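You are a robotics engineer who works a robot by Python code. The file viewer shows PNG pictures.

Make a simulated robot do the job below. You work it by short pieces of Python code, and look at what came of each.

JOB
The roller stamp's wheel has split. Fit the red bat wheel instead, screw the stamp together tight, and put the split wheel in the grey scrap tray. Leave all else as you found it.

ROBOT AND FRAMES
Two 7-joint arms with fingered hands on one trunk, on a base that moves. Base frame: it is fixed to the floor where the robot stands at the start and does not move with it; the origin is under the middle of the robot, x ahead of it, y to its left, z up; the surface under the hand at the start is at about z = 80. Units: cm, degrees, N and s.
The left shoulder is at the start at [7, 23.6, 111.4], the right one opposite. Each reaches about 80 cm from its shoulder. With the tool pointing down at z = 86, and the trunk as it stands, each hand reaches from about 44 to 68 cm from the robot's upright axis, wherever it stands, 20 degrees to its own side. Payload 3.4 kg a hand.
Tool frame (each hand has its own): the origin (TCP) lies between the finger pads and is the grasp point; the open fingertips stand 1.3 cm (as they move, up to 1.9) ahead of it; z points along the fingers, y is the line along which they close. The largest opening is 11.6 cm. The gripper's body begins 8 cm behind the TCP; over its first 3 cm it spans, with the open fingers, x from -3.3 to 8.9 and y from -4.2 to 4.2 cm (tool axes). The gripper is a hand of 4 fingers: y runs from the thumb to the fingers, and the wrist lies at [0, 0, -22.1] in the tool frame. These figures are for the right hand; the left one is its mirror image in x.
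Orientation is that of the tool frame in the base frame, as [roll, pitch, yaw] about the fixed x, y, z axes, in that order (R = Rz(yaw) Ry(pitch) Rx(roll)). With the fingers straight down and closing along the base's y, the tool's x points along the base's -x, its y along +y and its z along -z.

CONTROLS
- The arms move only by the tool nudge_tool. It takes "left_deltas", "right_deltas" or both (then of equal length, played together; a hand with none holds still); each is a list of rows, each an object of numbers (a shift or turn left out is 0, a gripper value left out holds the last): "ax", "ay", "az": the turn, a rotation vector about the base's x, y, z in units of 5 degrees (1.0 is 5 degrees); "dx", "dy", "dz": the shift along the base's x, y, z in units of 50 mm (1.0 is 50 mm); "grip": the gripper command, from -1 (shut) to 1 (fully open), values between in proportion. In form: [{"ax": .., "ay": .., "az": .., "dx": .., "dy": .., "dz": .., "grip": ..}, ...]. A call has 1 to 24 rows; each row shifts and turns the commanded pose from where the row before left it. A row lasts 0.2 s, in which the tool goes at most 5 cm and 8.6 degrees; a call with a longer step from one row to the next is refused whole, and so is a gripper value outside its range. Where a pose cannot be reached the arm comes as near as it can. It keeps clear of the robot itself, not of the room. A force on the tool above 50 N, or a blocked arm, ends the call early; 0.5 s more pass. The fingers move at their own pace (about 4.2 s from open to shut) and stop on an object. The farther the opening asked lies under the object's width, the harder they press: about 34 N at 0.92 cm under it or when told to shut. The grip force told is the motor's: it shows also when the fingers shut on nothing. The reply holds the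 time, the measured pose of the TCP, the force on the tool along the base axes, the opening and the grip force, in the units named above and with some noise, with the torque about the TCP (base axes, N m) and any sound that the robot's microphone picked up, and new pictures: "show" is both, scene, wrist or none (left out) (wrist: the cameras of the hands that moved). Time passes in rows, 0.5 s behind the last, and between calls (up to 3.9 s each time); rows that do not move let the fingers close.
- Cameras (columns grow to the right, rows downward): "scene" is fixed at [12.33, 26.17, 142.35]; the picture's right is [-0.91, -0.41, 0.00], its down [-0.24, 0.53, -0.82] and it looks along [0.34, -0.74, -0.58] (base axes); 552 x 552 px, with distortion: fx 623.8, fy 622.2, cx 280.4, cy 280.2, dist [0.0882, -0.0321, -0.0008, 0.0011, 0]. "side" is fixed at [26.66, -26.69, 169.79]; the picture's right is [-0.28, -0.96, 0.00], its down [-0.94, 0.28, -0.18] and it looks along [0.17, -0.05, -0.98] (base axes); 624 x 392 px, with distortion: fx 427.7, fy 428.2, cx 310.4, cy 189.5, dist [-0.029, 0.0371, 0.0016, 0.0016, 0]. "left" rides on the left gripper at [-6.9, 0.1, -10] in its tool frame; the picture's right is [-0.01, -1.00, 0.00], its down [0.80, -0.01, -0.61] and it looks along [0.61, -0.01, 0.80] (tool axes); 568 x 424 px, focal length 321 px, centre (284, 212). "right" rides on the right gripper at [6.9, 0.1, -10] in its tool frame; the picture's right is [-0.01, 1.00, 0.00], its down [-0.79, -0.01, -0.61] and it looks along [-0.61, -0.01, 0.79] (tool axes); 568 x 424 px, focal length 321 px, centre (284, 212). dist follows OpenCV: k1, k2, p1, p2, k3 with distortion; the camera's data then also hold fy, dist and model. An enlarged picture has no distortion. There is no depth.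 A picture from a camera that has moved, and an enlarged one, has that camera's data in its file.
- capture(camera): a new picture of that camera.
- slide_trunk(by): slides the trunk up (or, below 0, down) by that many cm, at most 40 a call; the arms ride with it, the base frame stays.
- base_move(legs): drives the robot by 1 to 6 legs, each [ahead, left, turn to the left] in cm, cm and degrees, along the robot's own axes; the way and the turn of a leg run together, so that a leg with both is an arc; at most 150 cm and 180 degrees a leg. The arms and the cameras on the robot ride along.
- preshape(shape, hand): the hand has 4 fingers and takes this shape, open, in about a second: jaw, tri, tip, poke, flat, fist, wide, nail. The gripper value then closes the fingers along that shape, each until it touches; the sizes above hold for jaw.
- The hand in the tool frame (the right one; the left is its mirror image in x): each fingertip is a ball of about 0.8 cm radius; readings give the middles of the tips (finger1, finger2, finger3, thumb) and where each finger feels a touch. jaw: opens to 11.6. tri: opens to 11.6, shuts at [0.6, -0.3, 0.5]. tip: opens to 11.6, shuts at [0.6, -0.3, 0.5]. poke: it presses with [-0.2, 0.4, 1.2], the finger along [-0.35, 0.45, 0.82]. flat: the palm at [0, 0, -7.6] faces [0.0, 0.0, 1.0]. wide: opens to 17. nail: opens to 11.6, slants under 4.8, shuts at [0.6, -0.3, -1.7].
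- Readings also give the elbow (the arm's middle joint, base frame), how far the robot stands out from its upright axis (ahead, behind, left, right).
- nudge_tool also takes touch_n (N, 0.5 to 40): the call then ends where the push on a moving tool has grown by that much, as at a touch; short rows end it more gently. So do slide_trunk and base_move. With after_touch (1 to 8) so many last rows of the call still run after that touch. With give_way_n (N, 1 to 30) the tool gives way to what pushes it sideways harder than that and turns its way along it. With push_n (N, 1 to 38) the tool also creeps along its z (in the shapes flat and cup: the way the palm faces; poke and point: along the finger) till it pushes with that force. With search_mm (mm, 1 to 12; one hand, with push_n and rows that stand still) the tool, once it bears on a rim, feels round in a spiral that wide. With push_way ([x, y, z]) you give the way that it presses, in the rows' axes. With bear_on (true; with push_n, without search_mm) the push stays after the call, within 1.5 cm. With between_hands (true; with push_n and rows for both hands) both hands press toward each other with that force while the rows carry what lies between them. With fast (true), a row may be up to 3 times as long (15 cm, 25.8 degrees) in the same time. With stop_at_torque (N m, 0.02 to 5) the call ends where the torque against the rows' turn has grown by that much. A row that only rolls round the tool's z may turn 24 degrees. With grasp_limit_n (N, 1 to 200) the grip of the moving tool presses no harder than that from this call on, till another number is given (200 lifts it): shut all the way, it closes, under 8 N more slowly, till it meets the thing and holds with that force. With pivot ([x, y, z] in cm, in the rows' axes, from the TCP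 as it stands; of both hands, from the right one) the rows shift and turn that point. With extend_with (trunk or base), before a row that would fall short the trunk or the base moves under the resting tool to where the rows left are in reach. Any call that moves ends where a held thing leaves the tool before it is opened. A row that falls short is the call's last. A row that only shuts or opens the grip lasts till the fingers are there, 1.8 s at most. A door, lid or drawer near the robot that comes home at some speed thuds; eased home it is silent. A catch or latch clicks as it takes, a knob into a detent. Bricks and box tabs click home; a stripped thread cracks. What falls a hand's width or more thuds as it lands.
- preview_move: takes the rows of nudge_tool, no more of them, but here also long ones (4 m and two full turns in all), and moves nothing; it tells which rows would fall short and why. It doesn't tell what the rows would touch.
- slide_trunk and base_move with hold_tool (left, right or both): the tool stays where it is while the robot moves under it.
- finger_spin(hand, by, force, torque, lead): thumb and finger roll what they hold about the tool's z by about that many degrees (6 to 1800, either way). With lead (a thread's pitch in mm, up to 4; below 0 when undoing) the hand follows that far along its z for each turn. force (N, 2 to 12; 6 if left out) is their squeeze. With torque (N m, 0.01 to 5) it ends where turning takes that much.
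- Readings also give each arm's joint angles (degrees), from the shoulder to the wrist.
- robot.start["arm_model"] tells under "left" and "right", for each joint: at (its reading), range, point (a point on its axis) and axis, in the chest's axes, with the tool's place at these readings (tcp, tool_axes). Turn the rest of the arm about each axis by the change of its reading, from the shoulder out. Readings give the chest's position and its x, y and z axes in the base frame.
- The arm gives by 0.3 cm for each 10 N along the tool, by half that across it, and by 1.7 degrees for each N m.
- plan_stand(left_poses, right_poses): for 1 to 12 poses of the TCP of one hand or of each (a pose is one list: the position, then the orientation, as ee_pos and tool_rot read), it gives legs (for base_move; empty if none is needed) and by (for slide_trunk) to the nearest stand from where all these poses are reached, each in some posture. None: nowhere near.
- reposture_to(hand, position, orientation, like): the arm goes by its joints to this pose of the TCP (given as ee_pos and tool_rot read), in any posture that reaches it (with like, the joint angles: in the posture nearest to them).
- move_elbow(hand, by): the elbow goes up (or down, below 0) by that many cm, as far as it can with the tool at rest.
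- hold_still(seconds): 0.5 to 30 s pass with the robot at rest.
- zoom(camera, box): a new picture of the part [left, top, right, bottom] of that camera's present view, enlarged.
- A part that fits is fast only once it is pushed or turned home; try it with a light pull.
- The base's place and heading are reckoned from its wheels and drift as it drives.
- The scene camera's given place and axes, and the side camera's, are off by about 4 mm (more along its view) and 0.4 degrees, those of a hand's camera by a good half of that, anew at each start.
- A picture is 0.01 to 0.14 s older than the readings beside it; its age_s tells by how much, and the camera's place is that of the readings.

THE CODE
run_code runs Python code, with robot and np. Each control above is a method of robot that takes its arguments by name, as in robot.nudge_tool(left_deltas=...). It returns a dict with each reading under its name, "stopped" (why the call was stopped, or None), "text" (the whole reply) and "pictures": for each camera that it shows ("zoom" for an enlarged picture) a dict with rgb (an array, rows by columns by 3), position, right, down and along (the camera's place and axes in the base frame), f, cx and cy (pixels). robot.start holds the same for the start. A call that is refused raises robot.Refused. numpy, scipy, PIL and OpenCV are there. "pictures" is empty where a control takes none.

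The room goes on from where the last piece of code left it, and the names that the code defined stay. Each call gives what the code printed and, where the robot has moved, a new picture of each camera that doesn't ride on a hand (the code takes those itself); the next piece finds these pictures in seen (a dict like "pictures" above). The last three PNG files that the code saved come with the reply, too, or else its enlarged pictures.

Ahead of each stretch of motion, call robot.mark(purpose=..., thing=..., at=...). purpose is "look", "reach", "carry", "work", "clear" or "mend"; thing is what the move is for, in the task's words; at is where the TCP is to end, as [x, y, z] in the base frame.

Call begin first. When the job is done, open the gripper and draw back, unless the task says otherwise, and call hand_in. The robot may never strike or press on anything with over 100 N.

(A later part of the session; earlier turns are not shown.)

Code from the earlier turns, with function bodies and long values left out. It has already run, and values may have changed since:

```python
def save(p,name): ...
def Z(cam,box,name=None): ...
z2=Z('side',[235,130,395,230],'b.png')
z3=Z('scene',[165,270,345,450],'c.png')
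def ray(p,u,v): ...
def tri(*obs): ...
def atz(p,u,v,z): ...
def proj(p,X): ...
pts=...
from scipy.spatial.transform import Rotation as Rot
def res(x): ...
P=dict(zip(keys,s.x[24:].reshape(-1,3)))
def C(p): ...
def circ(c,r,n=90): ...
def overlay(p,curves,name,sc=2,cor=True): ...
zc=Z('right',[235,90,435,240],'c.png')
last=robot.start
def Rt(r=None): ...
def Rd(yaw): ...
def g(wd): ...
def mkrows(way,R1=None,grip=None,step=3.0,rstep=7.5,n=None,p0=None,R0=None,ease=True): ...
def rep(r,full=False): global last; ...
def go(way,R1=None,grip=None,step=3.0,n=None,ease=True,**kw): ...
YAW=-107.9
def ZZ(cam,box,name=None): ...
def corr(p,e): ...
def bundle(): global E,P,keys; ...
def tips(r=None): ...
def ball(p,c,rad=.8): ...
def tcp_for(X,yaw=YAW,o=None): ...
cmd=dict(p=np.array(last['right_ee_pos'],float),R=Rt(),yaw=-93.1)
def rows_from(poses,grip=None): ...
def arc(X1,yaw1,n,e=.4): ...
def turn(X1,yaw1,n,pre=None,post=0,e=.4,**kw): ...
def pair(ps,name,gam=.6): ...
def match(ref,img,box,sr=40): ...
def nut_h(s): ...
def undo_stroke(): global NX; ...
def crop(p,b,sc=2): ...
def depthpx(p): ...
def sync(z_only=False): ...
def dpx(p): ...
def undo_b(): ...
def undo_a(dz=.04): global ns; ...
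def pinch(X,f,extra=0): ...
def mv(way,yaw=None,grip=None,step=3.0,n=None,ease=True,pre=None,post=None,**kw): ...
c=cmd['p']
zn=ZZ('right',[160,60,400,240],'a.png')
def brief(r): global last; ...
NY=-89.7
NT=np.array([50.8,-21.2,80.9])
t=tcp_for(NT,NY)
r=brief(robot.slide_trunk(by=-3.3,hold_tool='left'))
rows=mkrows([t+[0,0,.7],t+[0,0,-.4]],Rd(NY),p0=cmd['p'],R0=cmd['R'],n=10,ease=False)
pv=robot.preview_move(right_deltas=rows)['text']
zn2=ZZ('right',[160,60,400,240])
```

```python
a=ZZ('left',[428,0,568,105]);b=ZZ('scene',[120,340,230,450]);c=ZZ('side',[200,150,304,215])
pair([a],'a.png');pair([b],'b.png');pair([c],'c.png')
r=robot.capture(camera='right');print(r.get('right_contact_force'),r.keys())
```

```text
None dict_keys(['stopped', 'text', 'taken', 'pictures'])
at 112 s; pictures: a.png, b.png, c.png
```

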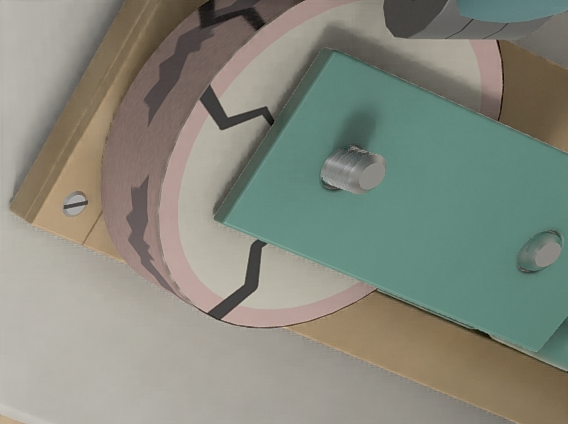

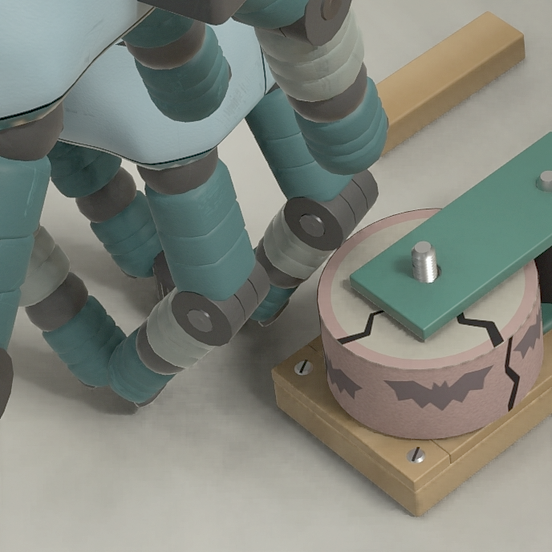

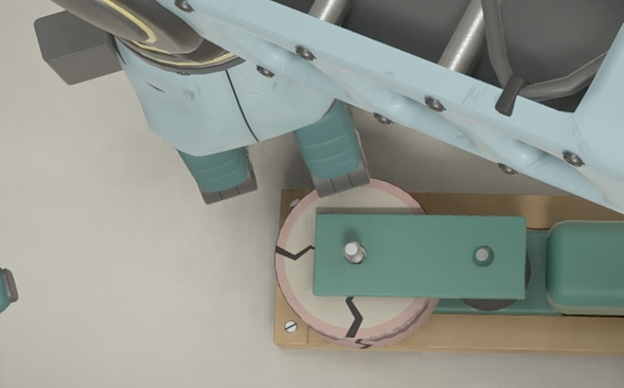

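```python
ok=None
for X in ([52.7,-22,80.9],[52.6,-22.8,80.9],[52.3,-23.2,80.9]):
    t=tcp_for(X,NY);way=[t+[-.2,0,.45],t+[0,0,-.45]]
    pv=robot.preview_move(right_deltas=mkrows(way,Rd(NY),p0=cmd['p'],R0=cmd['R'],n=10,ease=False))['text'];print(pv)
    if pv.startswith('every'): ok=X;break
if ok:
    robot.mark(purpose='carry',thing="thumb nut to the table",at=t.round(1).tolist())
    mv(way,n=10,ease=False,touch_n=3.0)
    zn3=ZZ('right',[160,60,400,240]);pair([zn2,zn3],'a.png')
```

```text
right hand would fall short: row 9 (row 9: joint 1, 2 at its end (1 is at the shoulder); short by 0.4 cm and 0.0 degrees; another posture of the arm reaches the last pose; with extend_with the robot looks for a place from which the rows are in reach)
right fingertips at the last pose, as now bent (base frame): [[51.0, -21.9, 80.4], [52.3, -18.1, 80.5], [53.4, -18.1, 80.5], [54.5, -21.8, 80.4]]
every row is in reach
right fingertips at the last pose, as now bent (base frame): [[50.9, -22.7, 80.5], [52.2, -18.9, 80.5], [53.3, -18.9, 80.5], [54.4, -22.6, 80.5]]
t 115.2 stop stopped in row 10 (right hand): the force on the tool changed by as much as was asked; the commanded pose now lies on the row's line, as far along as the tool got pos [52.48, -20.73, 81.48] err [-0.09  0.16  0.56] rot [-179.9, 0.2, -89.6] F [-0.8, 0.4, 0.7] T [0.02, -0.01, 0.0] gf 7.9 w 1.5 
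   tips [[1.95, 1.7, 0.41], [-1.88, 0.41, 0.42], [-1.87, -0.73, 0.45], [1.8, -1.81, 0.39]] mid [ 52.55 -22.6   81.07] touch [[1.92, 1.21, 0.4], None, None, [1.78, -1.3, 0.34]] J [-65.7, 146.3, 46.8, 88.2, 113.4, -63.1, -139.2] ["stopped in row 10 (right hand): the force on the tool changed by as much as was asked; the commanded pose now lies on the row's line, as far along as the tool got"]
at 115 s; pictures: scene, side, a.png
```

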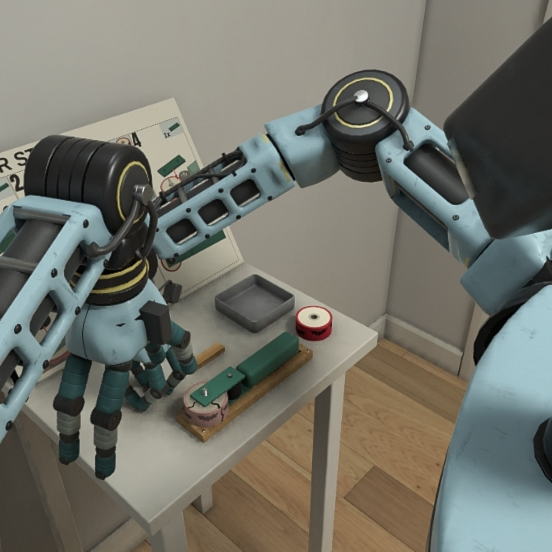

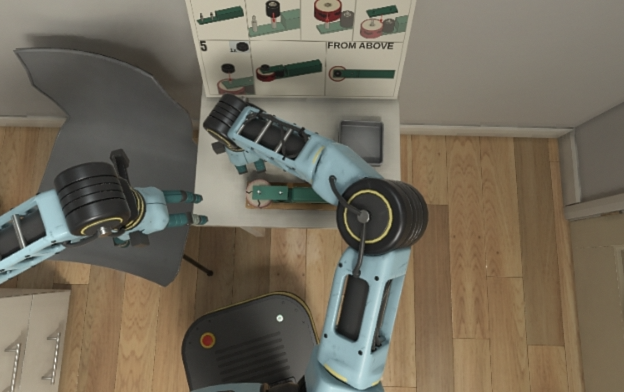

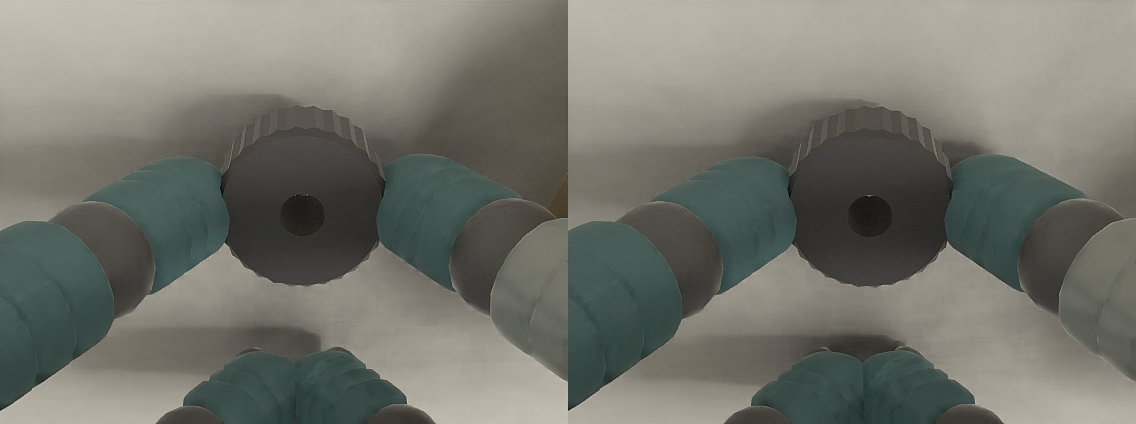

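```python
S1=tri((C(a),371,177),(C(b),423,246),(C(c),352,250));S2=tri((C(a),545,252),(C(b),546,175),(C(c),483,256));print(S1,S2)
S1=S1[0];S2=S2[0]
nut_tcp=np.array(last['right_ee_pos'])
def RT(yaw,tilt): return Rd(yaw)*Rot.from_euler('y',-tilt,degrees=True)
RP=RT(YAW,22);print(RP.apply([[1.9,0,.45],[-1.9,0,.45]]))
def mvR(way,R,grip=None,step=3.0,n=None,ease=True,pre=None,post=None,check=True,**kw):
    rows=(pre or [])+mkrows(way,R,grip,step,n=n,p0=cmd['p'],R0=cmd['R'],ease=ease)+(post or [])
    if check:
        pv=robot.preview_move(right_deltas=rows)['text']
        if not pv.startswith('every'): raise RuntimeError(pv)
    r=robot.nudge_tool(right_deltas=rows,**kw)
    cmd.update(p=np.array(np.atleast_2d(way)[-1],float),R=R)
    brief(r)
    if r['stopped']: cmd['p']=np.array(r['right_ee_pos'],float)
    return r
PIN=np.array([1.9,-0.05,0.43])
u=np.array([np.cos(np.radians(YAW)),np.sin(np.radians(YAW)),0]);v=np.array([-u[1],u[0],0])
G=np.r_[(S1+(S2-S1)*3.05/4.31)[:2],84.27];tp=G-RP.apply(PIN);print(G,tp)
robot.mark(purpose='clear',thing="thumb nut",at=(cmd['p']+[0,0,3]).round(1).tolist())
brief(robot.nudge_tool(right_deltas=[dict(grip=g(3.8))]))
zo=ZZ('right',[160,60,400,240])
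robot.mark(purpose='reach',thing="the stamp's cover plate",at=tp.round(1).tolist())
c0=cmd['p']
mvR([c0+[0,-.2,3],c0+[-2,-.8,6.5],tp+[2,0,3.8],tp+[0,0,2.0]],RP,step=2.2)
zp=ZZ('right',[160,60,400,240]);pair([zo,zp],'a.png');l4=ZZ('left',[428,0,568,105]);pair([l4],'b.png');s4=ZZ('scene',[165,350,255,440]);pair([s4],'c.png')
```

```text
(array([ 43.67, -20.91,  85.42]), [0.03, 0.03, 0.02]) (array([ 42.38, -25.03,  84.72]), [0.03, 0.06, 0.06])
[[-0.48964256 -1.51596255 -1.12898526]
 [ 0.59326659  1.83678873  0.29451979]]
[ 42.75712297 -23.82554524  84.27      ] [ 43.20148857 -22.2870854   85.38044158]
t 116.4 stop None pos [52.47, -20.74, 81.46] err [-0.01 -0.01 -0.02] rot [-179.9, 0.5, -89.6] F [0.21, 0.24, 0.35] T [-0.01, 0.03, 0.03] gf 0.1 w 3.78 
   tips [[1.89, 2.72, 0.45], [-1.92, 2.69, 0.45], [-1.86, -2.79, 0.48], [1.77, -2.72, 0.48]] mid [ 52.48 -22.57  80.98] touch None J [-65.8, 146.2, 46.8, 88.2, 113.4, -63.1, -139.2] []
t 118.7 stop None pos [43.09, -22.45, 87.45] err [-0.11 -0.16  0.07] rot [-179.8, 22.4, -107.9] F [0.5, 0.5, -0.7] T [0.01, 0.01, -0.01] gf 0.1 w 3.78 
   tips [[1.89, 2.72, 0.45], [-1.92, 2.69, 0.45], [-1.86, -2.79, 0.48], [1.77, -2.72, 0.48]] mid [ 42.63 -23.89  86.32] touch None J [-44.4, 111.5, 38.6, 119.9, 112.0, -56.5, -124.2] []
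at 119 s; pictures: scene, side, a.png, b.png, c.png
```

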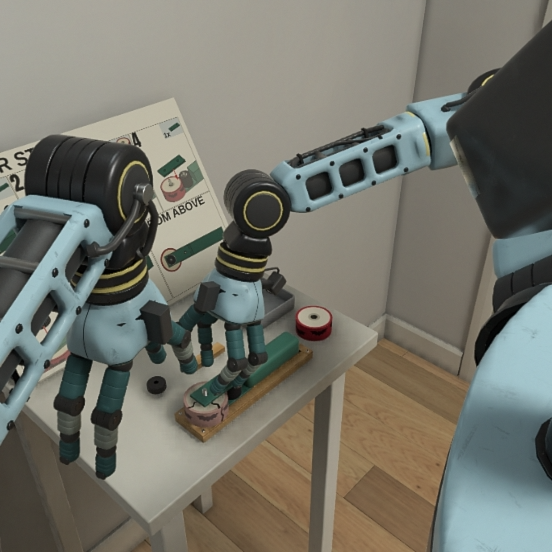

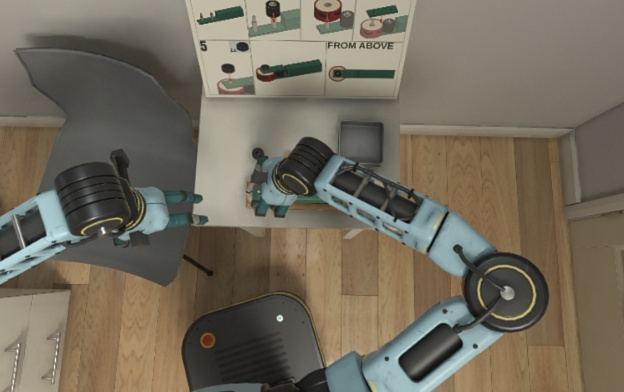

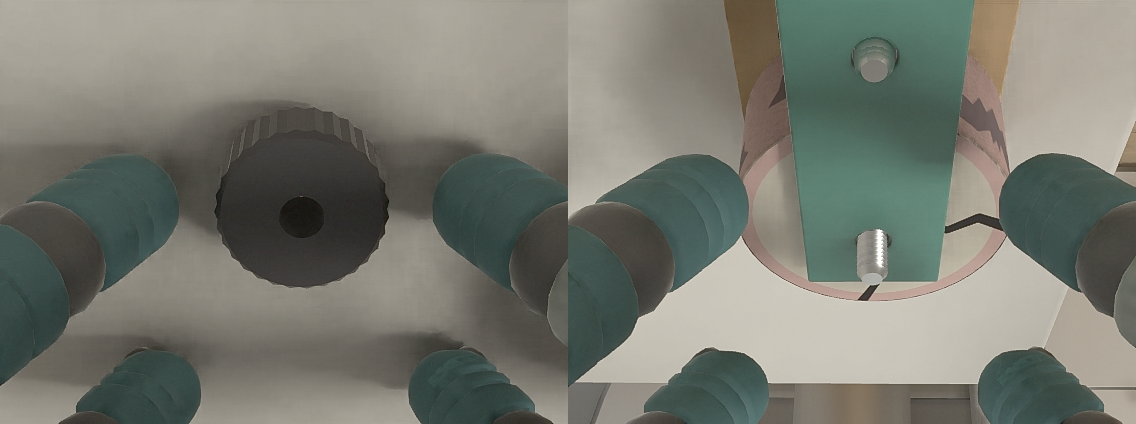

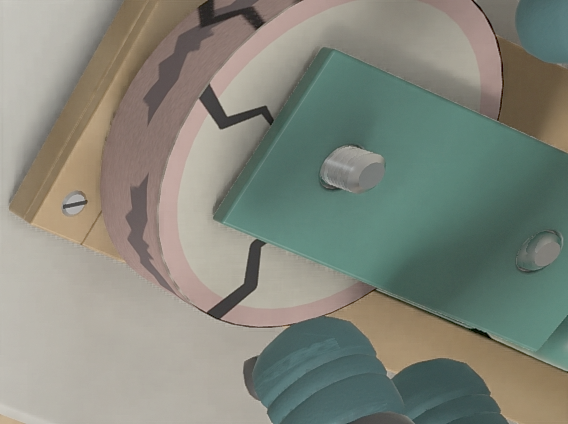

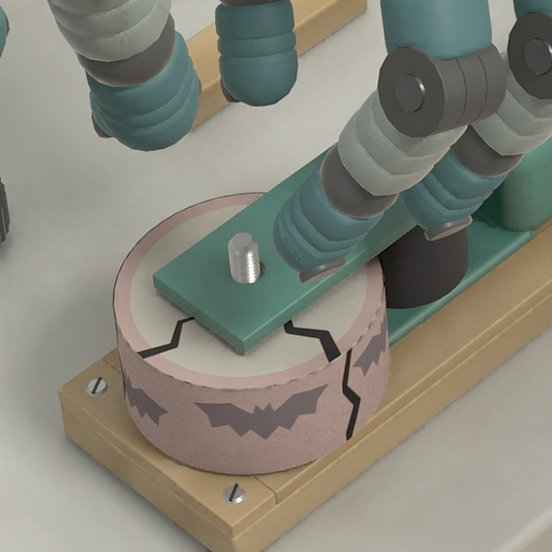

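```python
pts['stud_b']=[(l4,371,177),(s4,243,241),(zp,304,279),(c,352,250)]
pts['pin2_b']=[(l4,545,252),(b,546,175),(zp,307,69),(c,483,256)]
pts['A_b']=[(l4,221,221),(s4,242,346),(zp,369,281)]
pts['B_b']=[(l4,331,49),(s4,153,277),(zp,240,282)]
bundle()
cur=[P[k] for k in('stud_b','pin2_b','A_b','B_b')]
overlay(s4,cur+[ball(s4,x,.75) for x in tips()],'a.png');overlay(zp,cur+[ball(zp,x,.75) for x in tips()],'b.png')
```

```text
[[ 0.23  0.01 -0.08 -0.21  0.07  0.01]
 [-0.04  0.04  0.36 -0.18  0.02  0.33]
 [-0.    0.07 -0.11 -0.01  0.01  0.1 ]
 [-0.1   0.02 -0.11  0.03 -0.05 -0.29]]
{'nut': [43.7, -20.91, 86.01], 'pin2': [42.37, -25.01, 84.84], 'A': [42.85, -19.14, 84.52], 'B': [45.44, -20.03, 84.58], 'C': [40.62, -25.95, 84.52], 'D': [43.24, -26.74, 84.59], 'red': [37.74, -43.4, 82.59], 's_nr': [36.2, -36.96, 81.55], 's_nl': [42.43, -17.9, 81.61], 's_fr': [40.24, -38.32, 81.66], 'blk_nr': [47.73, -33.36, 81.05], 'blk_fr': [49.15, -33.82, 81.1], 'stud_b': [43.63, -20.93, 85.51], 'pin2_b': [42.33, -25.03, 84.85], 'A_b': [42.74, -19.2, 84.55], 'B_b': [45.35, -20.04, 84.57]}
[ 0.4  0.5 -0.  -0.5  0.1  0.3  0.1  0.2 -0.4  0.2 -0.6  0.6 -0.1  1.
 -0.3  1.6  0.1  0.8 -1.7 -0.4  0.5 -0.7 -0.8 -0.5 -0.7  0.5 -0.3 -0.4
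 -1.   0.1 -0.8  0.3  2.   0.9 -0.1  0.7 -1.2  0.8  1.1  0.2  0.6 -0.8
  0.7  0.6 -0.3 -0.5 -0.9 -0.8 -0.5  0.4 -0.4 -1.2 -0.3 -0.1 -0.1  0.
 -0.1 -0.3  0.  -0.  -0.3  0.2 -0.1  0.  -0.2  0.3  0.  -0.1  0.3  0.2
 -0.   0.3 -0.   0.1  0.3  0.3  0.3 -0.4  0.7  0.3 -0.2 -0.2 -0.3  0.7
 -0.9  0.5  0.4 -1.2  0.1 -0.2  1.8 -0.1 -0.2 -0.   0.7 -0.4  1.6  1.4
  0.1  0.3 -0.8 -0.8 -0.8 -0.7  0.2 -1.3  0.7 -0.3  0.7 -0.4 -0.8  0.
  1.8 -0.5]
at 119 s; pictures: a.png, b.png
```

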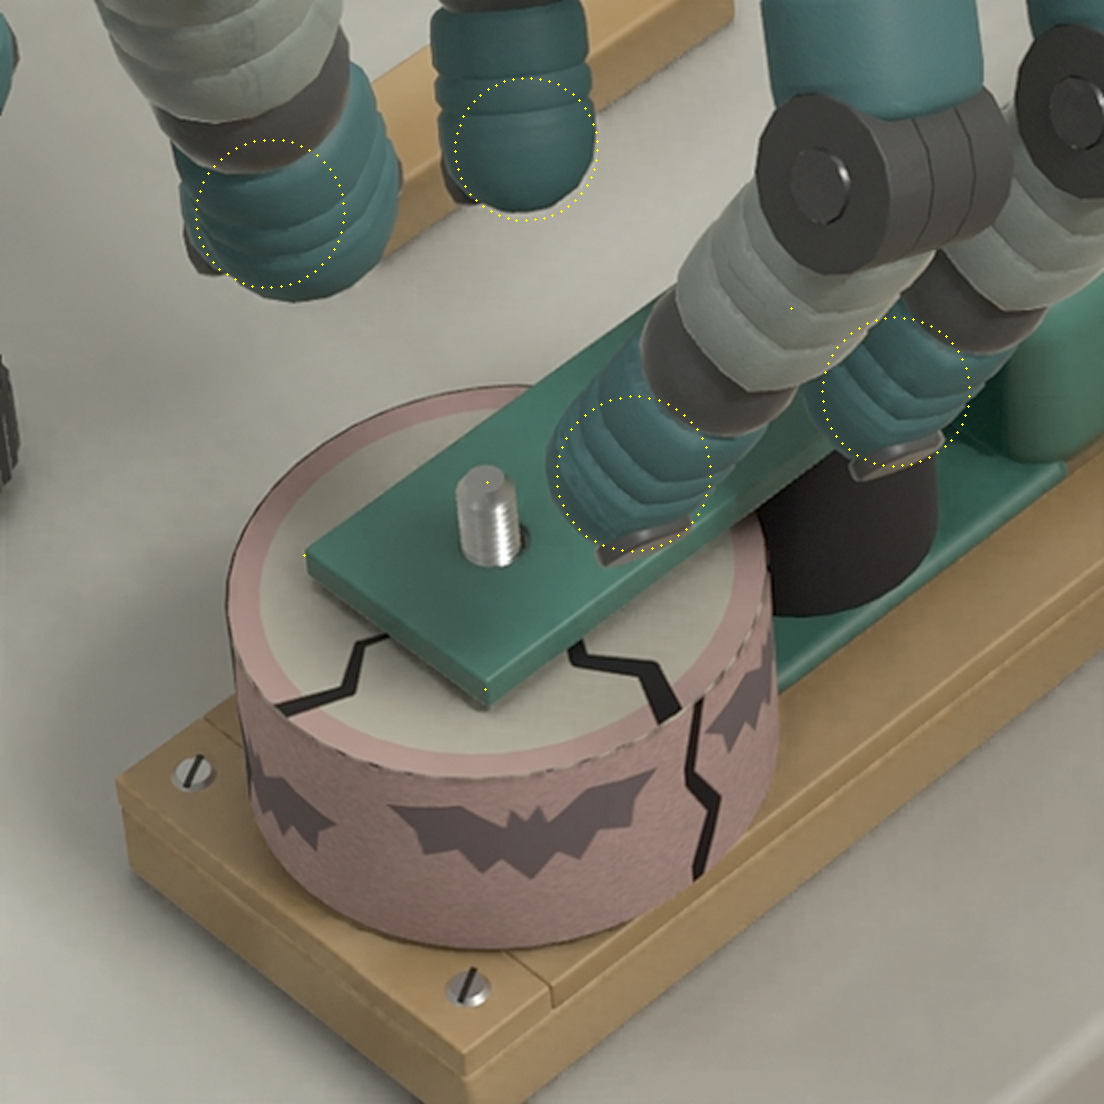

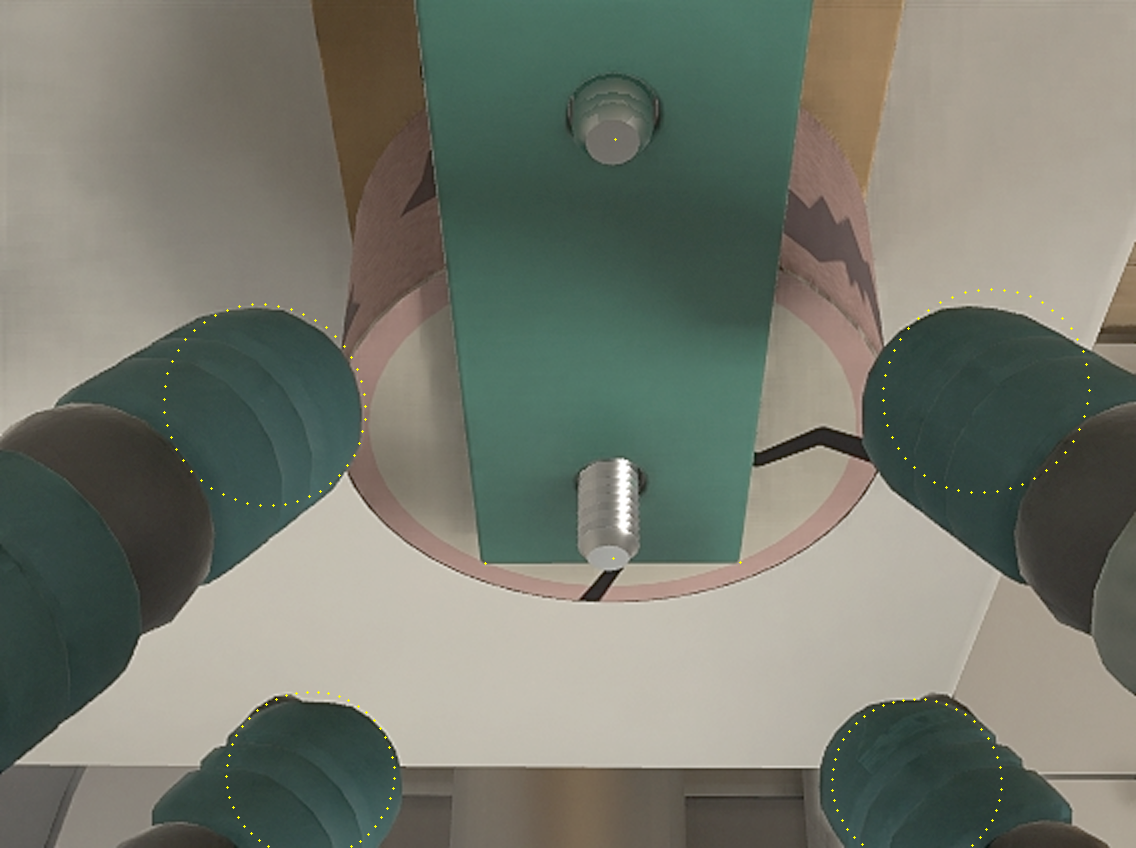

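```python
mvR([cmd['p']+[0.0,0.0,-1.93]],RP,n=4)
def mid(r=None):
    t=tips(r);return (t[0]+t[3])/2
G=np.array([42.70,-23.85,84.31]);print(mid()-G)
if abs(mid()[2]-G[2])<.14 and np.linalg.norm((mid()-G)[:2])<.3:
    brief(robot.nudge_tool(right_deltas=[dict(grip=g(1.9)),{}],grasp_limit_n=8))
zq=ZZ('right',[160,60,400,240]);pair([zq],'a.png');l5=ZZ('left',[428,0,568,105]);pair([l5],'b.png');s5=ZZ('scene',[165,350,255,440]);pair([s5],'c.png')
```

```text
t 120.0 stop None pos [43.22, -22.38, 85.42] err [ 0.02 -0.09 -0.03] rot [-179.9, 22.4, -107.9] F [0.4, 0.7, -0.2] T [-0.01, 0.0, -0.03] gf 0.1 w 3.78 
   tips [[1.89, 2.72, 0.45], [-1.92, 2.69, 0.45], [-1.86, -2.79, 0.48], [1.77, -2.72, 0.48]] mid [ 42.76 -23.82  84.29] touch None J [-46.8, 112.3, 37.5, 119.7, 110.6, -53.4, -124.6] []
[ 0.05521253  0.02834978 -0.01727204]
t 121.4 stop None pos [43.22, -22.39, 85.41] err [ 0.02 -0.1  -0.04] rot [-179.9, 22.4, -107.9] F [0.24, 0.2, 0.12] T [-0.01, 0.03, -0.02] gf 8.0 w 2.22 
   tips [[1.95, 2.06, 0.35], [-1.84, 0.78, -0.04], [-1.94, -0.81, -0.01], [1.77, -1.95, 0.37]] mid [ 42.68 -23.88  84.37] touch [[1.93, 1.43, 0.36], None, None, [1.97, -1.46, 0.35]] J [-46.9, 112.3, 37.5, 119.7, 110.6, -53.4, -124.5] []
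at 121 s; pictures: scene, side, a.png, b.png, c.png
```

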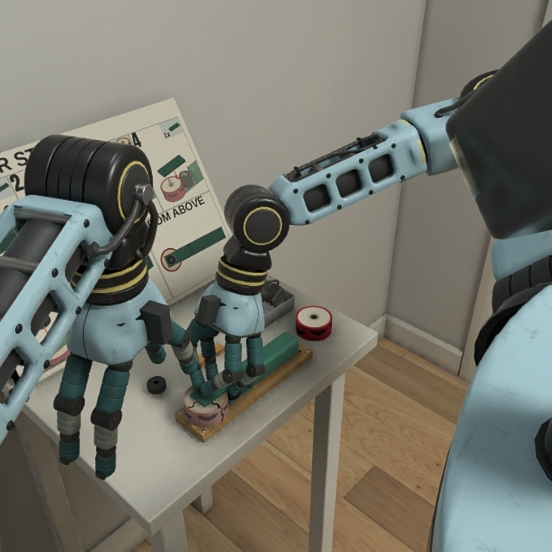

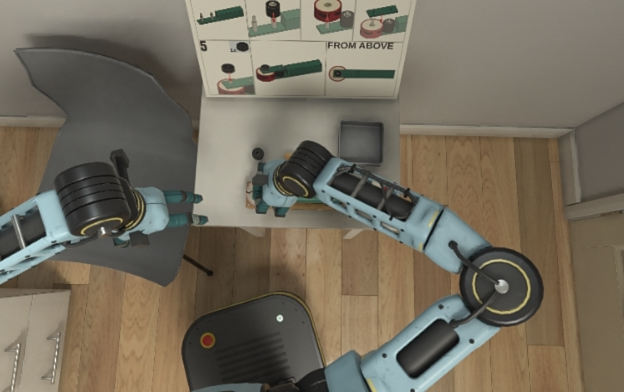

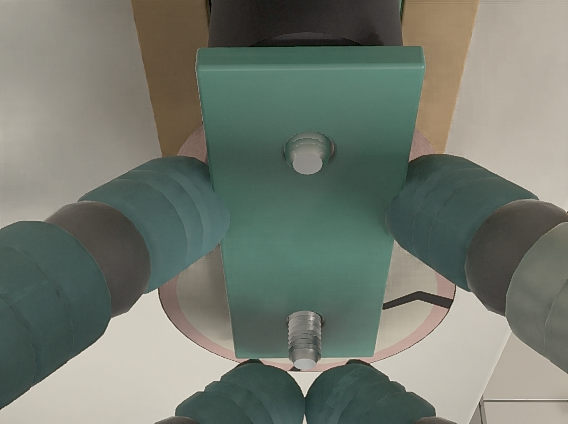

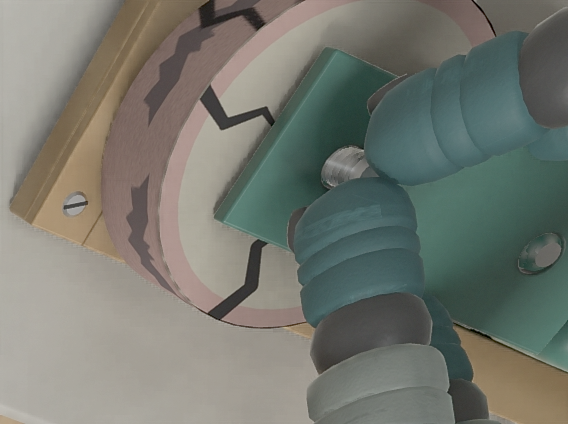

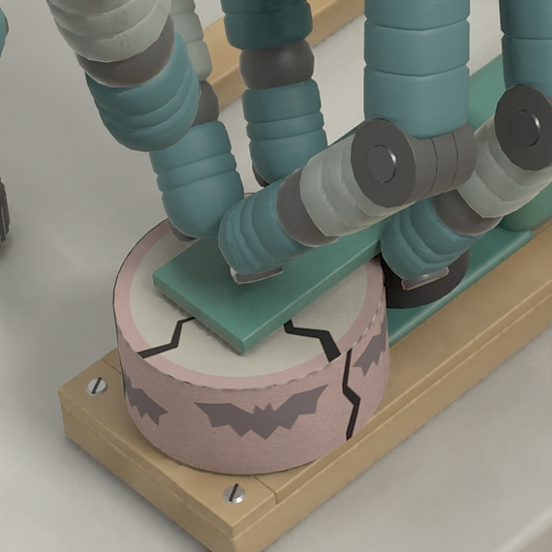

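```python
plate_tcp0=np.array(last['right_ee_pos']);plate_cmd0=cmd['p'].copy()
B=[atz(C(zc),*q,81.07) for q in [(429,160),(411,195),(535,235),(555,203)]];B2=[atz(C(z2),*q,81.07) for q in [(194,116),(193,88),(301,119),(302,91)]]
blk=(np.mean(B,0)+np.mean(B2,0))/2;print(np.mean(B,0),np.mean(B2,0))
tb=np.r_[(blk+0.95*u)[:2],81.07+.17]-(mid()-plate_tcp0);print(tb)
robot.mark(purpose='carry',thing="cover plate to the wooden rest",at=tb.round(1).tolist())
mvR([cmd['p']+[0,0,2.4]],RP,n=7)
zr=ZZ('right',[160,60,400,240]);pair([zq,zr],'a.png');s6=ZZ('scene',[165,350,255,440]);pair([s6],'c.png')
```

```text
[ 49.3325 -30.7425  81.07  ] [ 49.385 -30.785  81.07 ]
[ 49.60487246 -30.1786409   82.28171572]
t 123.2 stop None pos [43.23, -22.34, 87.75] err [ 0.03 -0.05 -0.1 ] rot [-179.9, 22.4, -107.9] F [0.1, -0.2, 1.0] T [0.01, 0.04, -0.04] gf 8.3 w 2.22 
   tips [[1.93, 2.03, 0.46], [-1.84, 0.78, -0.04], [-1.84, -0.77, 0.04], [1.77, -1.95, 0.37]] mid [ 42.72 -23.81  86.66] touch [[1.96, 1.45, 0.37], None, None, [1.83, -1.33, 0.43]] J [-43.9, 111.8, 38.8, 119.8, 112.7, -57.0, -124.2] []
at 123 s; pictures: scene, side, a.png, c.png
```

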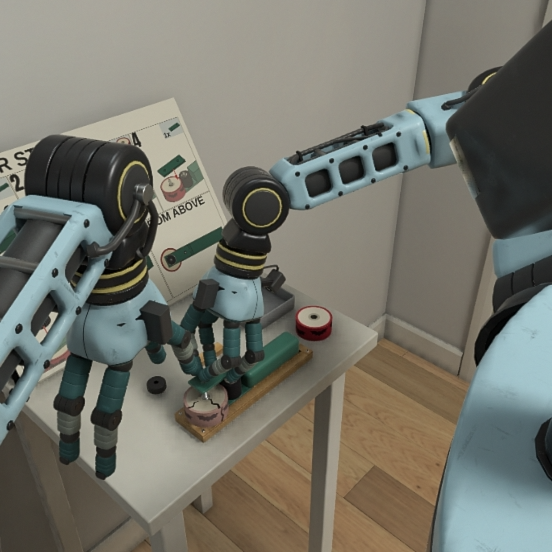

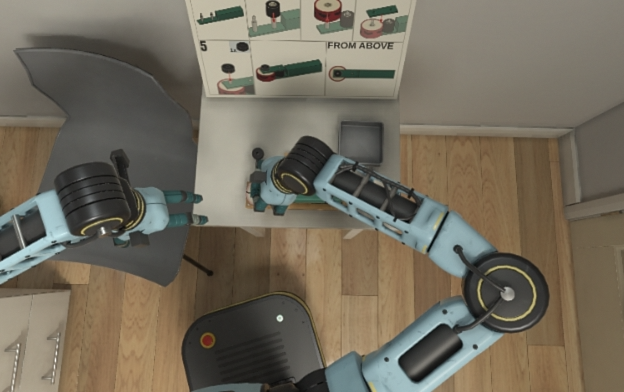

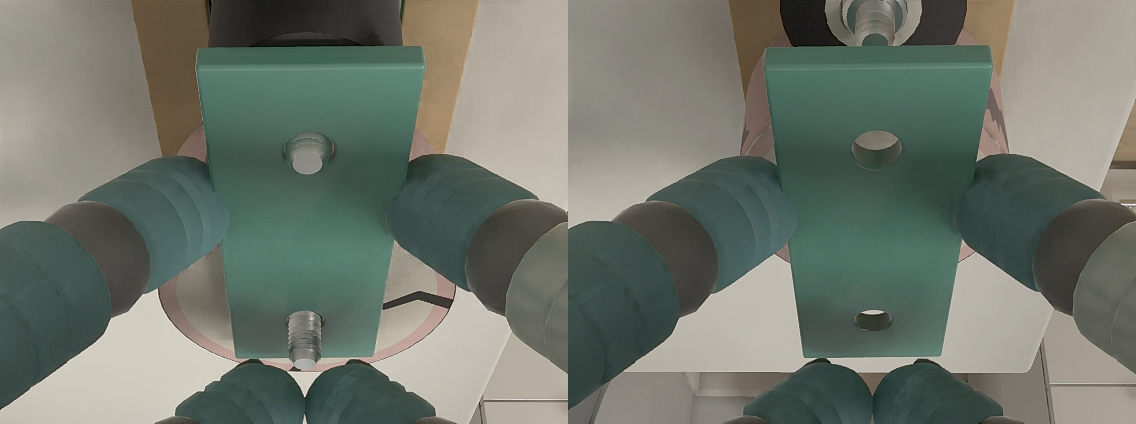

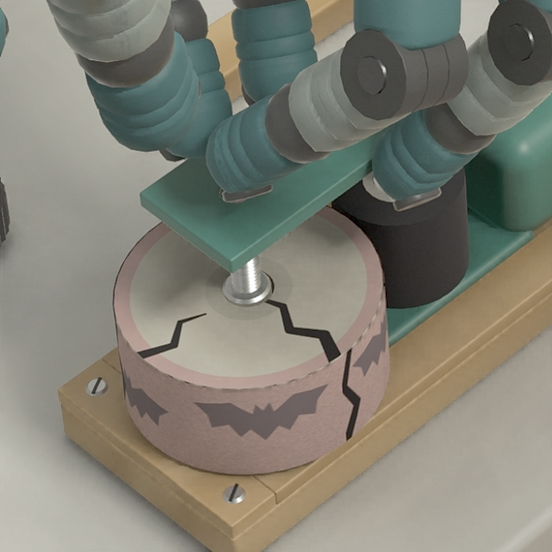

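```python
l6=ZZ('left',[428,0,568,105]);zr_w=ZZ('right',[160,0,400,180]);plate_tcp1=np.array(last['right_ee_pos'])
c0=cmd['p']
mvR([c0+(tb-c0)*[.55,.5,0]+[0,0,.1],tb+[-.5,.5,3.3],tb+[0,0,.9]],RP,step=1.8)
mvR([cmd['p']+[0,0,-1.3]],RP,n=7,ease=False,touch_n=2.5)
zs=ZZ('right',[160,60,400,240]);pair([zr,zs],'a.png');s7=ZZ('scene',[165,300,255,390]);pair([s7],'c.png')
```

```text
t 125.5 stop None pos [49.63, -30.37, 83.05] err [ 0.03 -0.19 -0.13] rot [-179.9, 22.4, -107.8] F [0.7, -0.3, 1.0] T [0.03, -0.02, 0.01] gf 7.8 w 2.22 
   tips [[1.93, 2.03, 0.46], [-1.84, 0.78, -0.04], [-1.84, -0.77, 0.04], [1.77, -1.95, 0.37]] mid [ 49.12 -31.84  81.96] touch [[1.85, 1.42, 0.36], None, None, [1.88, -1.41, 0.4]] J [-54.7, 116.9, 36.9, 97.0, 123.8, -54.4, -148.1] []
t 127.4 stop stopped in row 7 (right hand): the force on the tool changed by as much as was asked; the commanded pose now lies on the row's line, as far along as the tool got pos [49.61, -30.31, 82.34] err [ 0.01 -0.13  0.46] rot [-179.9, 22.3, -107.9] F [-1.2, -0.9, 1.4] T [-0.03, 0.02, 0.03] gf 7.8 w 2.22 
   tips [[1.92, 1.99, 0.42], [-1.84, 0.78, -0.04], [-1.84, -0.77, 0.04], [1.77, -1.95, 0.37]] mid [ 49.11 -31.79  81.27] touch [[1.87, 1.37, 0.4], None, None, [1.81, -1.53, 0.37]] J [-55.8, 117.2, 36.9, 96.8, 123.7, -53.3, -148.3] ["stopped in row 7 (right hand): the force on the tool changed by as much as was asked; the commanded pose now lies on the row's line, as far along as the tool got"]
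at 127 s; pictures: scene, side, a.png, c.png
```

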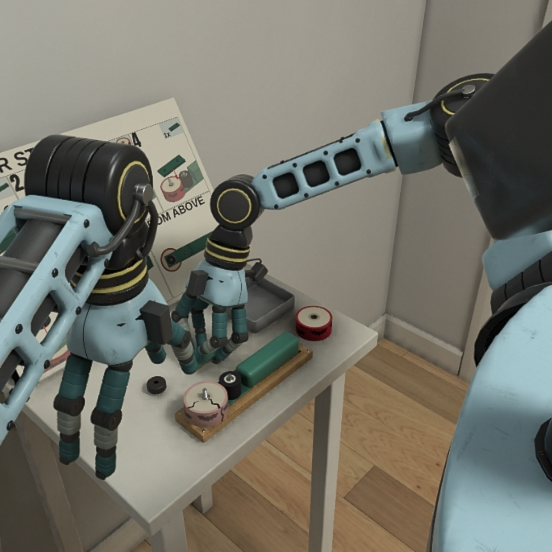

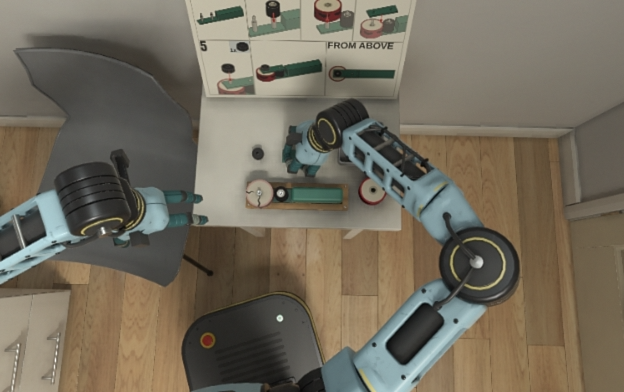

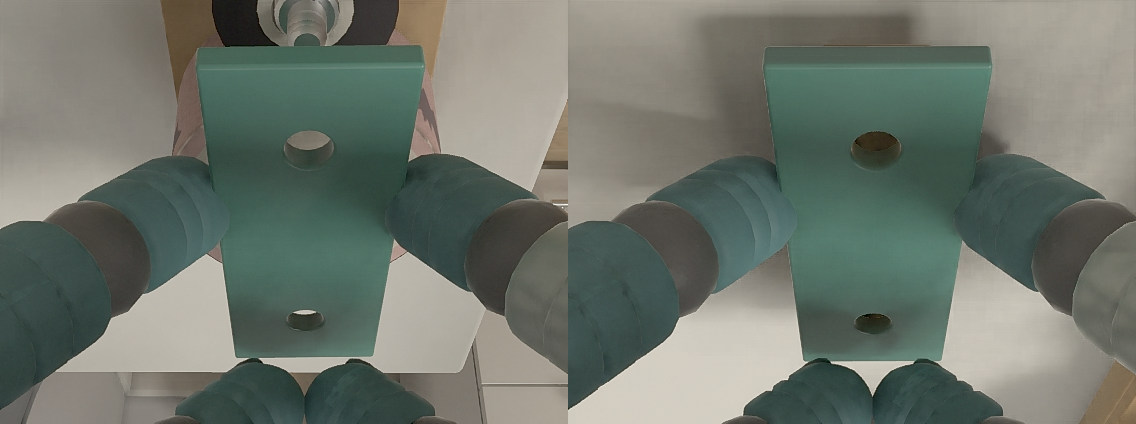

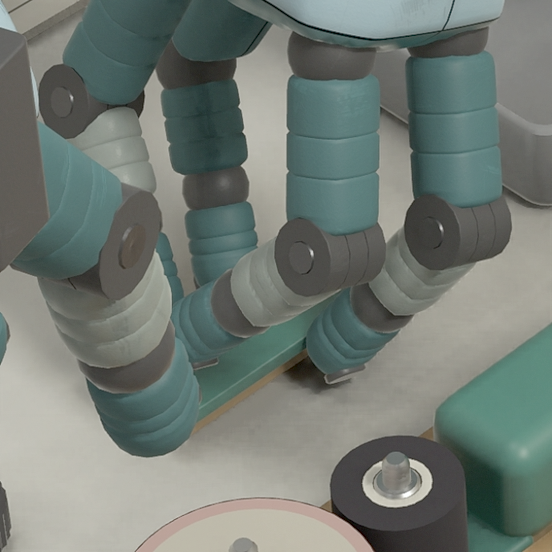

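```python
plate_tcp2=np.array(last['right_ee_pos'])
robot.mark(purpose='clear',thing="cover plate",at=(cmd['p']+[0,0,3]).round(1).tolist())
brief(robot.nudge_tool(right_deltas=[dict(grip=g(3.7))]))
zt=ZZ('right',[160,60,400,240])
AX=np.array([43.66,-20.92]);CEN=np.array([0,-.03,.45])
tw=tcp_for([*AX,83.5],YAW,CEN)
robot.mark(purpose='reach',thing="the split wheel",at=tw.round(1).tolist())
c0=cmd['p'];way=[c0+[0,0,2.5],c0+[-1.5,2.5,5.3],tw+[.5,-.8,3.9],tw+[0,0,1.8]]
rows=mkrows(way,Rd(YAW),p0=c0,R0=cmd['R'],step=2.2);rows[2]['grip']=g(6.2)
print(robot.preview_move(right_deltas=rows)['text'])
cmd.update(p=way[-1],R=Rd(YAW),yaw=YAW);brief(robot.nudge_tool(right_deltas=rows))
zu=ZZ('right',[160,60,400,240]);pair([zt,zu],'a.png');s8=ZZ('scene',[150,320,270,440]);pair([s8],'c.png')
```

```text
t 128.6 stop None pos [49.63, -30.3, 82.3] err [ 0.02  0.01 -0.04] rot [-179.9, 22.4, -107.9] F [-0.11, 0.17, 0.54] T [0.01, -0.02, 0.02] gf 0.1 w 3.73 
   tips [[1.88, 2.62, 0.59], [-1.89, 2.53, 0.45], [-1.92, -2.48, 0.44], [1.79, -2.65, 0.28]] mid [ 49.17 -31.76  81.2 ] touch None J [-55.8, 117.2, 36.9, 96.8, 123.7, -53.2, -148.3] []
every row is in reach
right fingertips at the last pose, as now bent (base frame): [[40.5, -21.8, 85.2], [41.9, -18.3, 85.3], [46.6, -19.8, 85.4], [45.6, -23.3, 85.4]]
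t 131.2 stop None pos [43.62, -20.86, 85.81] err [-0.01  0.05  0.06] rot [-179.7, 0.5, -108.1] F [-0.2, 0.4, -0.6] T [0.02, 0.03, 0.0] gf 0.0 w 6.09 
   tips [[1.87, 3.87, 0.48], [-1.88, 3.87, 0.32], [-1.92, -3.93, 0.54], [1.78, -3.89, 0.36]] mid [ 43.07 -22.59  85.37] touch None J [-47.2, 137.3, 38.9, 114.1, 112.3, -62.0, -109.8] []
at 131 s; pictures: scene, side, a.png, c.png
```

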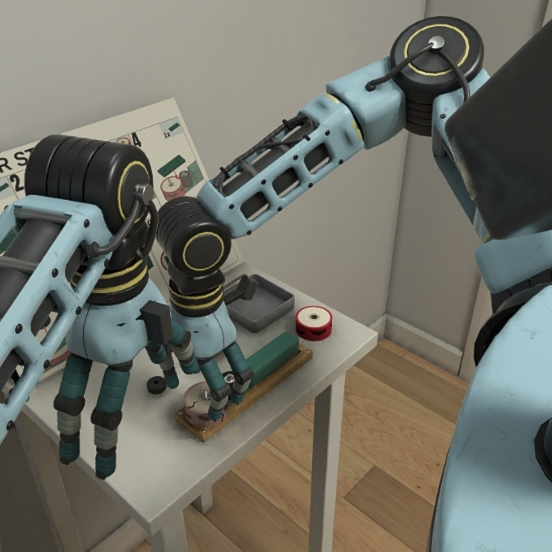

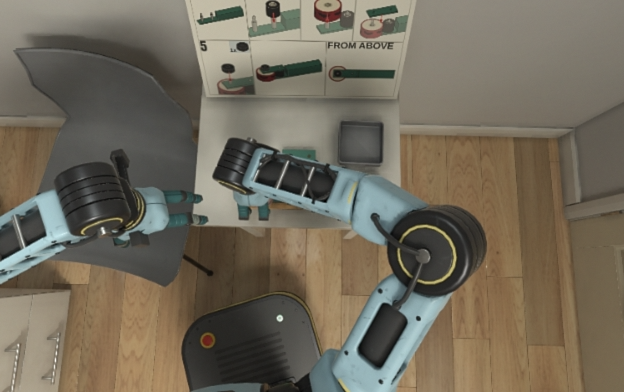

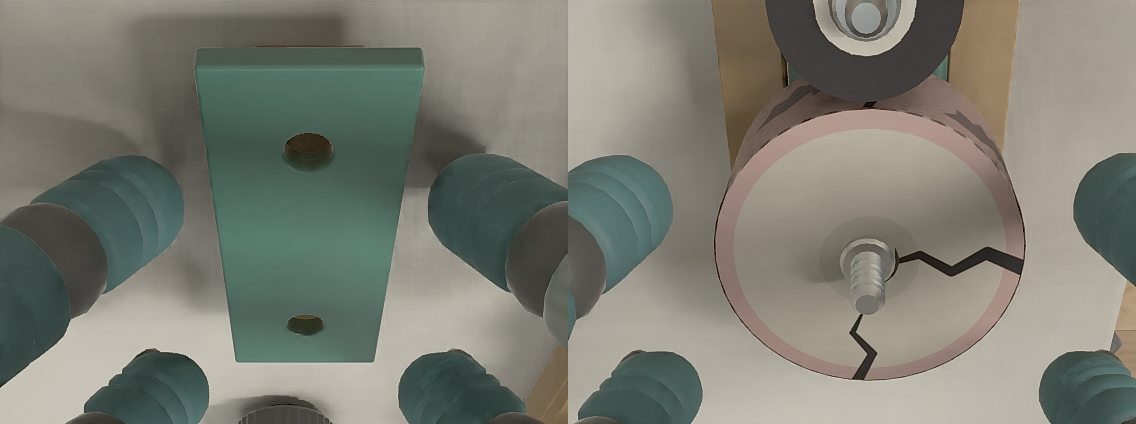

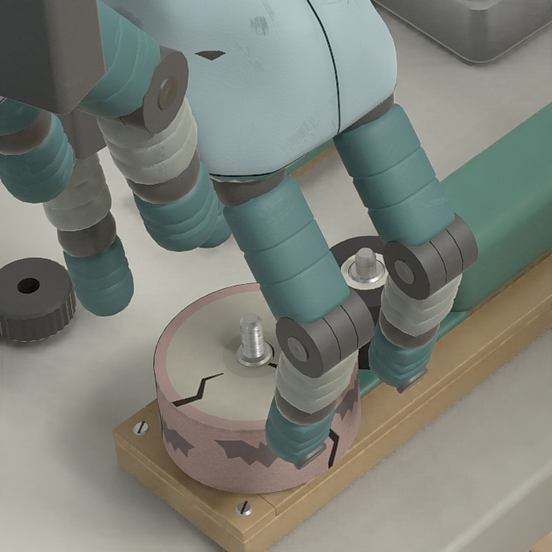

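```python
mv([tw],n=4)
r=brief(robot.nudge_tool(right_deltas=[dict(grip=-1),{}],grasp_limit_n=10))
w_tcp0=np.array(last['right_ee_pos'])
zv=ZZ('right',[160,100,400,280])
tray=np.mean([tri((C(zc),*a_),(C(z3),*b_))[0] for a_,b_ in [((88,52),(396,82)),((311,127),(271,160)),((224,311),(153,85)),((25,254),(274,13))]],0);print(tray)
if r.get('right_touch') and all(x is not None for x in r['right_touch']):
    robot.mark(purpose='carry',thing="split wheel to the grey scrap tray",at=[round(tray[0],1),round(tray[1],1),82.7])
    mv([tw+[0,0,5.2]],n=10)
zw=ZZ('right',[160,100,400,280]);pair([zv,zw],'a.png');s9=ZZ('scene',[150,320,270,440]);pair([s9],'c.png');l9=ZZ('left',[408,0,568,120]);pair([l9],'b.png')
```

```text
t 132.5 stop None pos [43.79, -20.83, 84.04] err [0.16 0.08 0.09] rot [-179.8, 0.5, -108.1] F [0.6, -0.1, 0.1] T [0.02, -0.01, 0.03] gf 0.1 w 6.09 
   tips [[1.87, 3.87, 0.48], [-1.88, 3.87, 0.32], [-1.92, -3.93, 0.54], [1.78, -3.89, 0.36]] mid [ 43.24 -22.56  83.6 ] touch None J [-49.4, 138.0, 38.1, 113.8, 110.6, -59.6, -109.1] []
t 134.8 stop None pos [43.8, -20.85, 84.01] err [0.17 0.06 0.06] rot [-179.7, 0.5, -108.1] F [0.01, 0.01, 0.1] T [-0.01, 0.0, -0.02] gf 6.6 w 3.96 
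   tips [[1.92, 2.87, 0.51], [-1.86, 2.76, 0.42], [-1.93, -2.75, 0.39], [1.9, -2.67, 0.43]] mid [ 43.12 -22.63  83.52] touch [[1.6, 2.41, 0.49], [-1.66, 2.16, 0.52], [-1.58, -2.25, 0.45], [1.7, -2.23, 0.44]] J [-49.5, 138.0, 38.0, 113.8, 110.6, -59.5, -109.1] []
[ 48.245  -44.2525  82.5275]
t 137.2 stop None pos [43.67, -20.86, 88.99] err [ 0.04  0.05 -0.16] rot [-179.7, 0.6, -108.1] F [0.3, 0.3, -0.5] T [-0.02, -0.01, 0.02] gf 6.9 w 4.0 
   tips [[1.88, 2.78, 0.54], [-1.86, 2.76, 0.42], [-1.93, -2.75, 0.39], [1.83, -2.81, 0.42]] mid [ 43.11 -22.62  88.49] touch [[1.51, 2.25, 0.47], [-1.56, 2.22, 0.42], [-1.66, -2.24, 0.48], [1.56, -2.29, 0.37]] J [-43.5, 135.9, 40.8, 113.9, 115.4, -66.6, -111.3] []
at 137 s; pictures: scene, side, a.png, c.png, b.png
```

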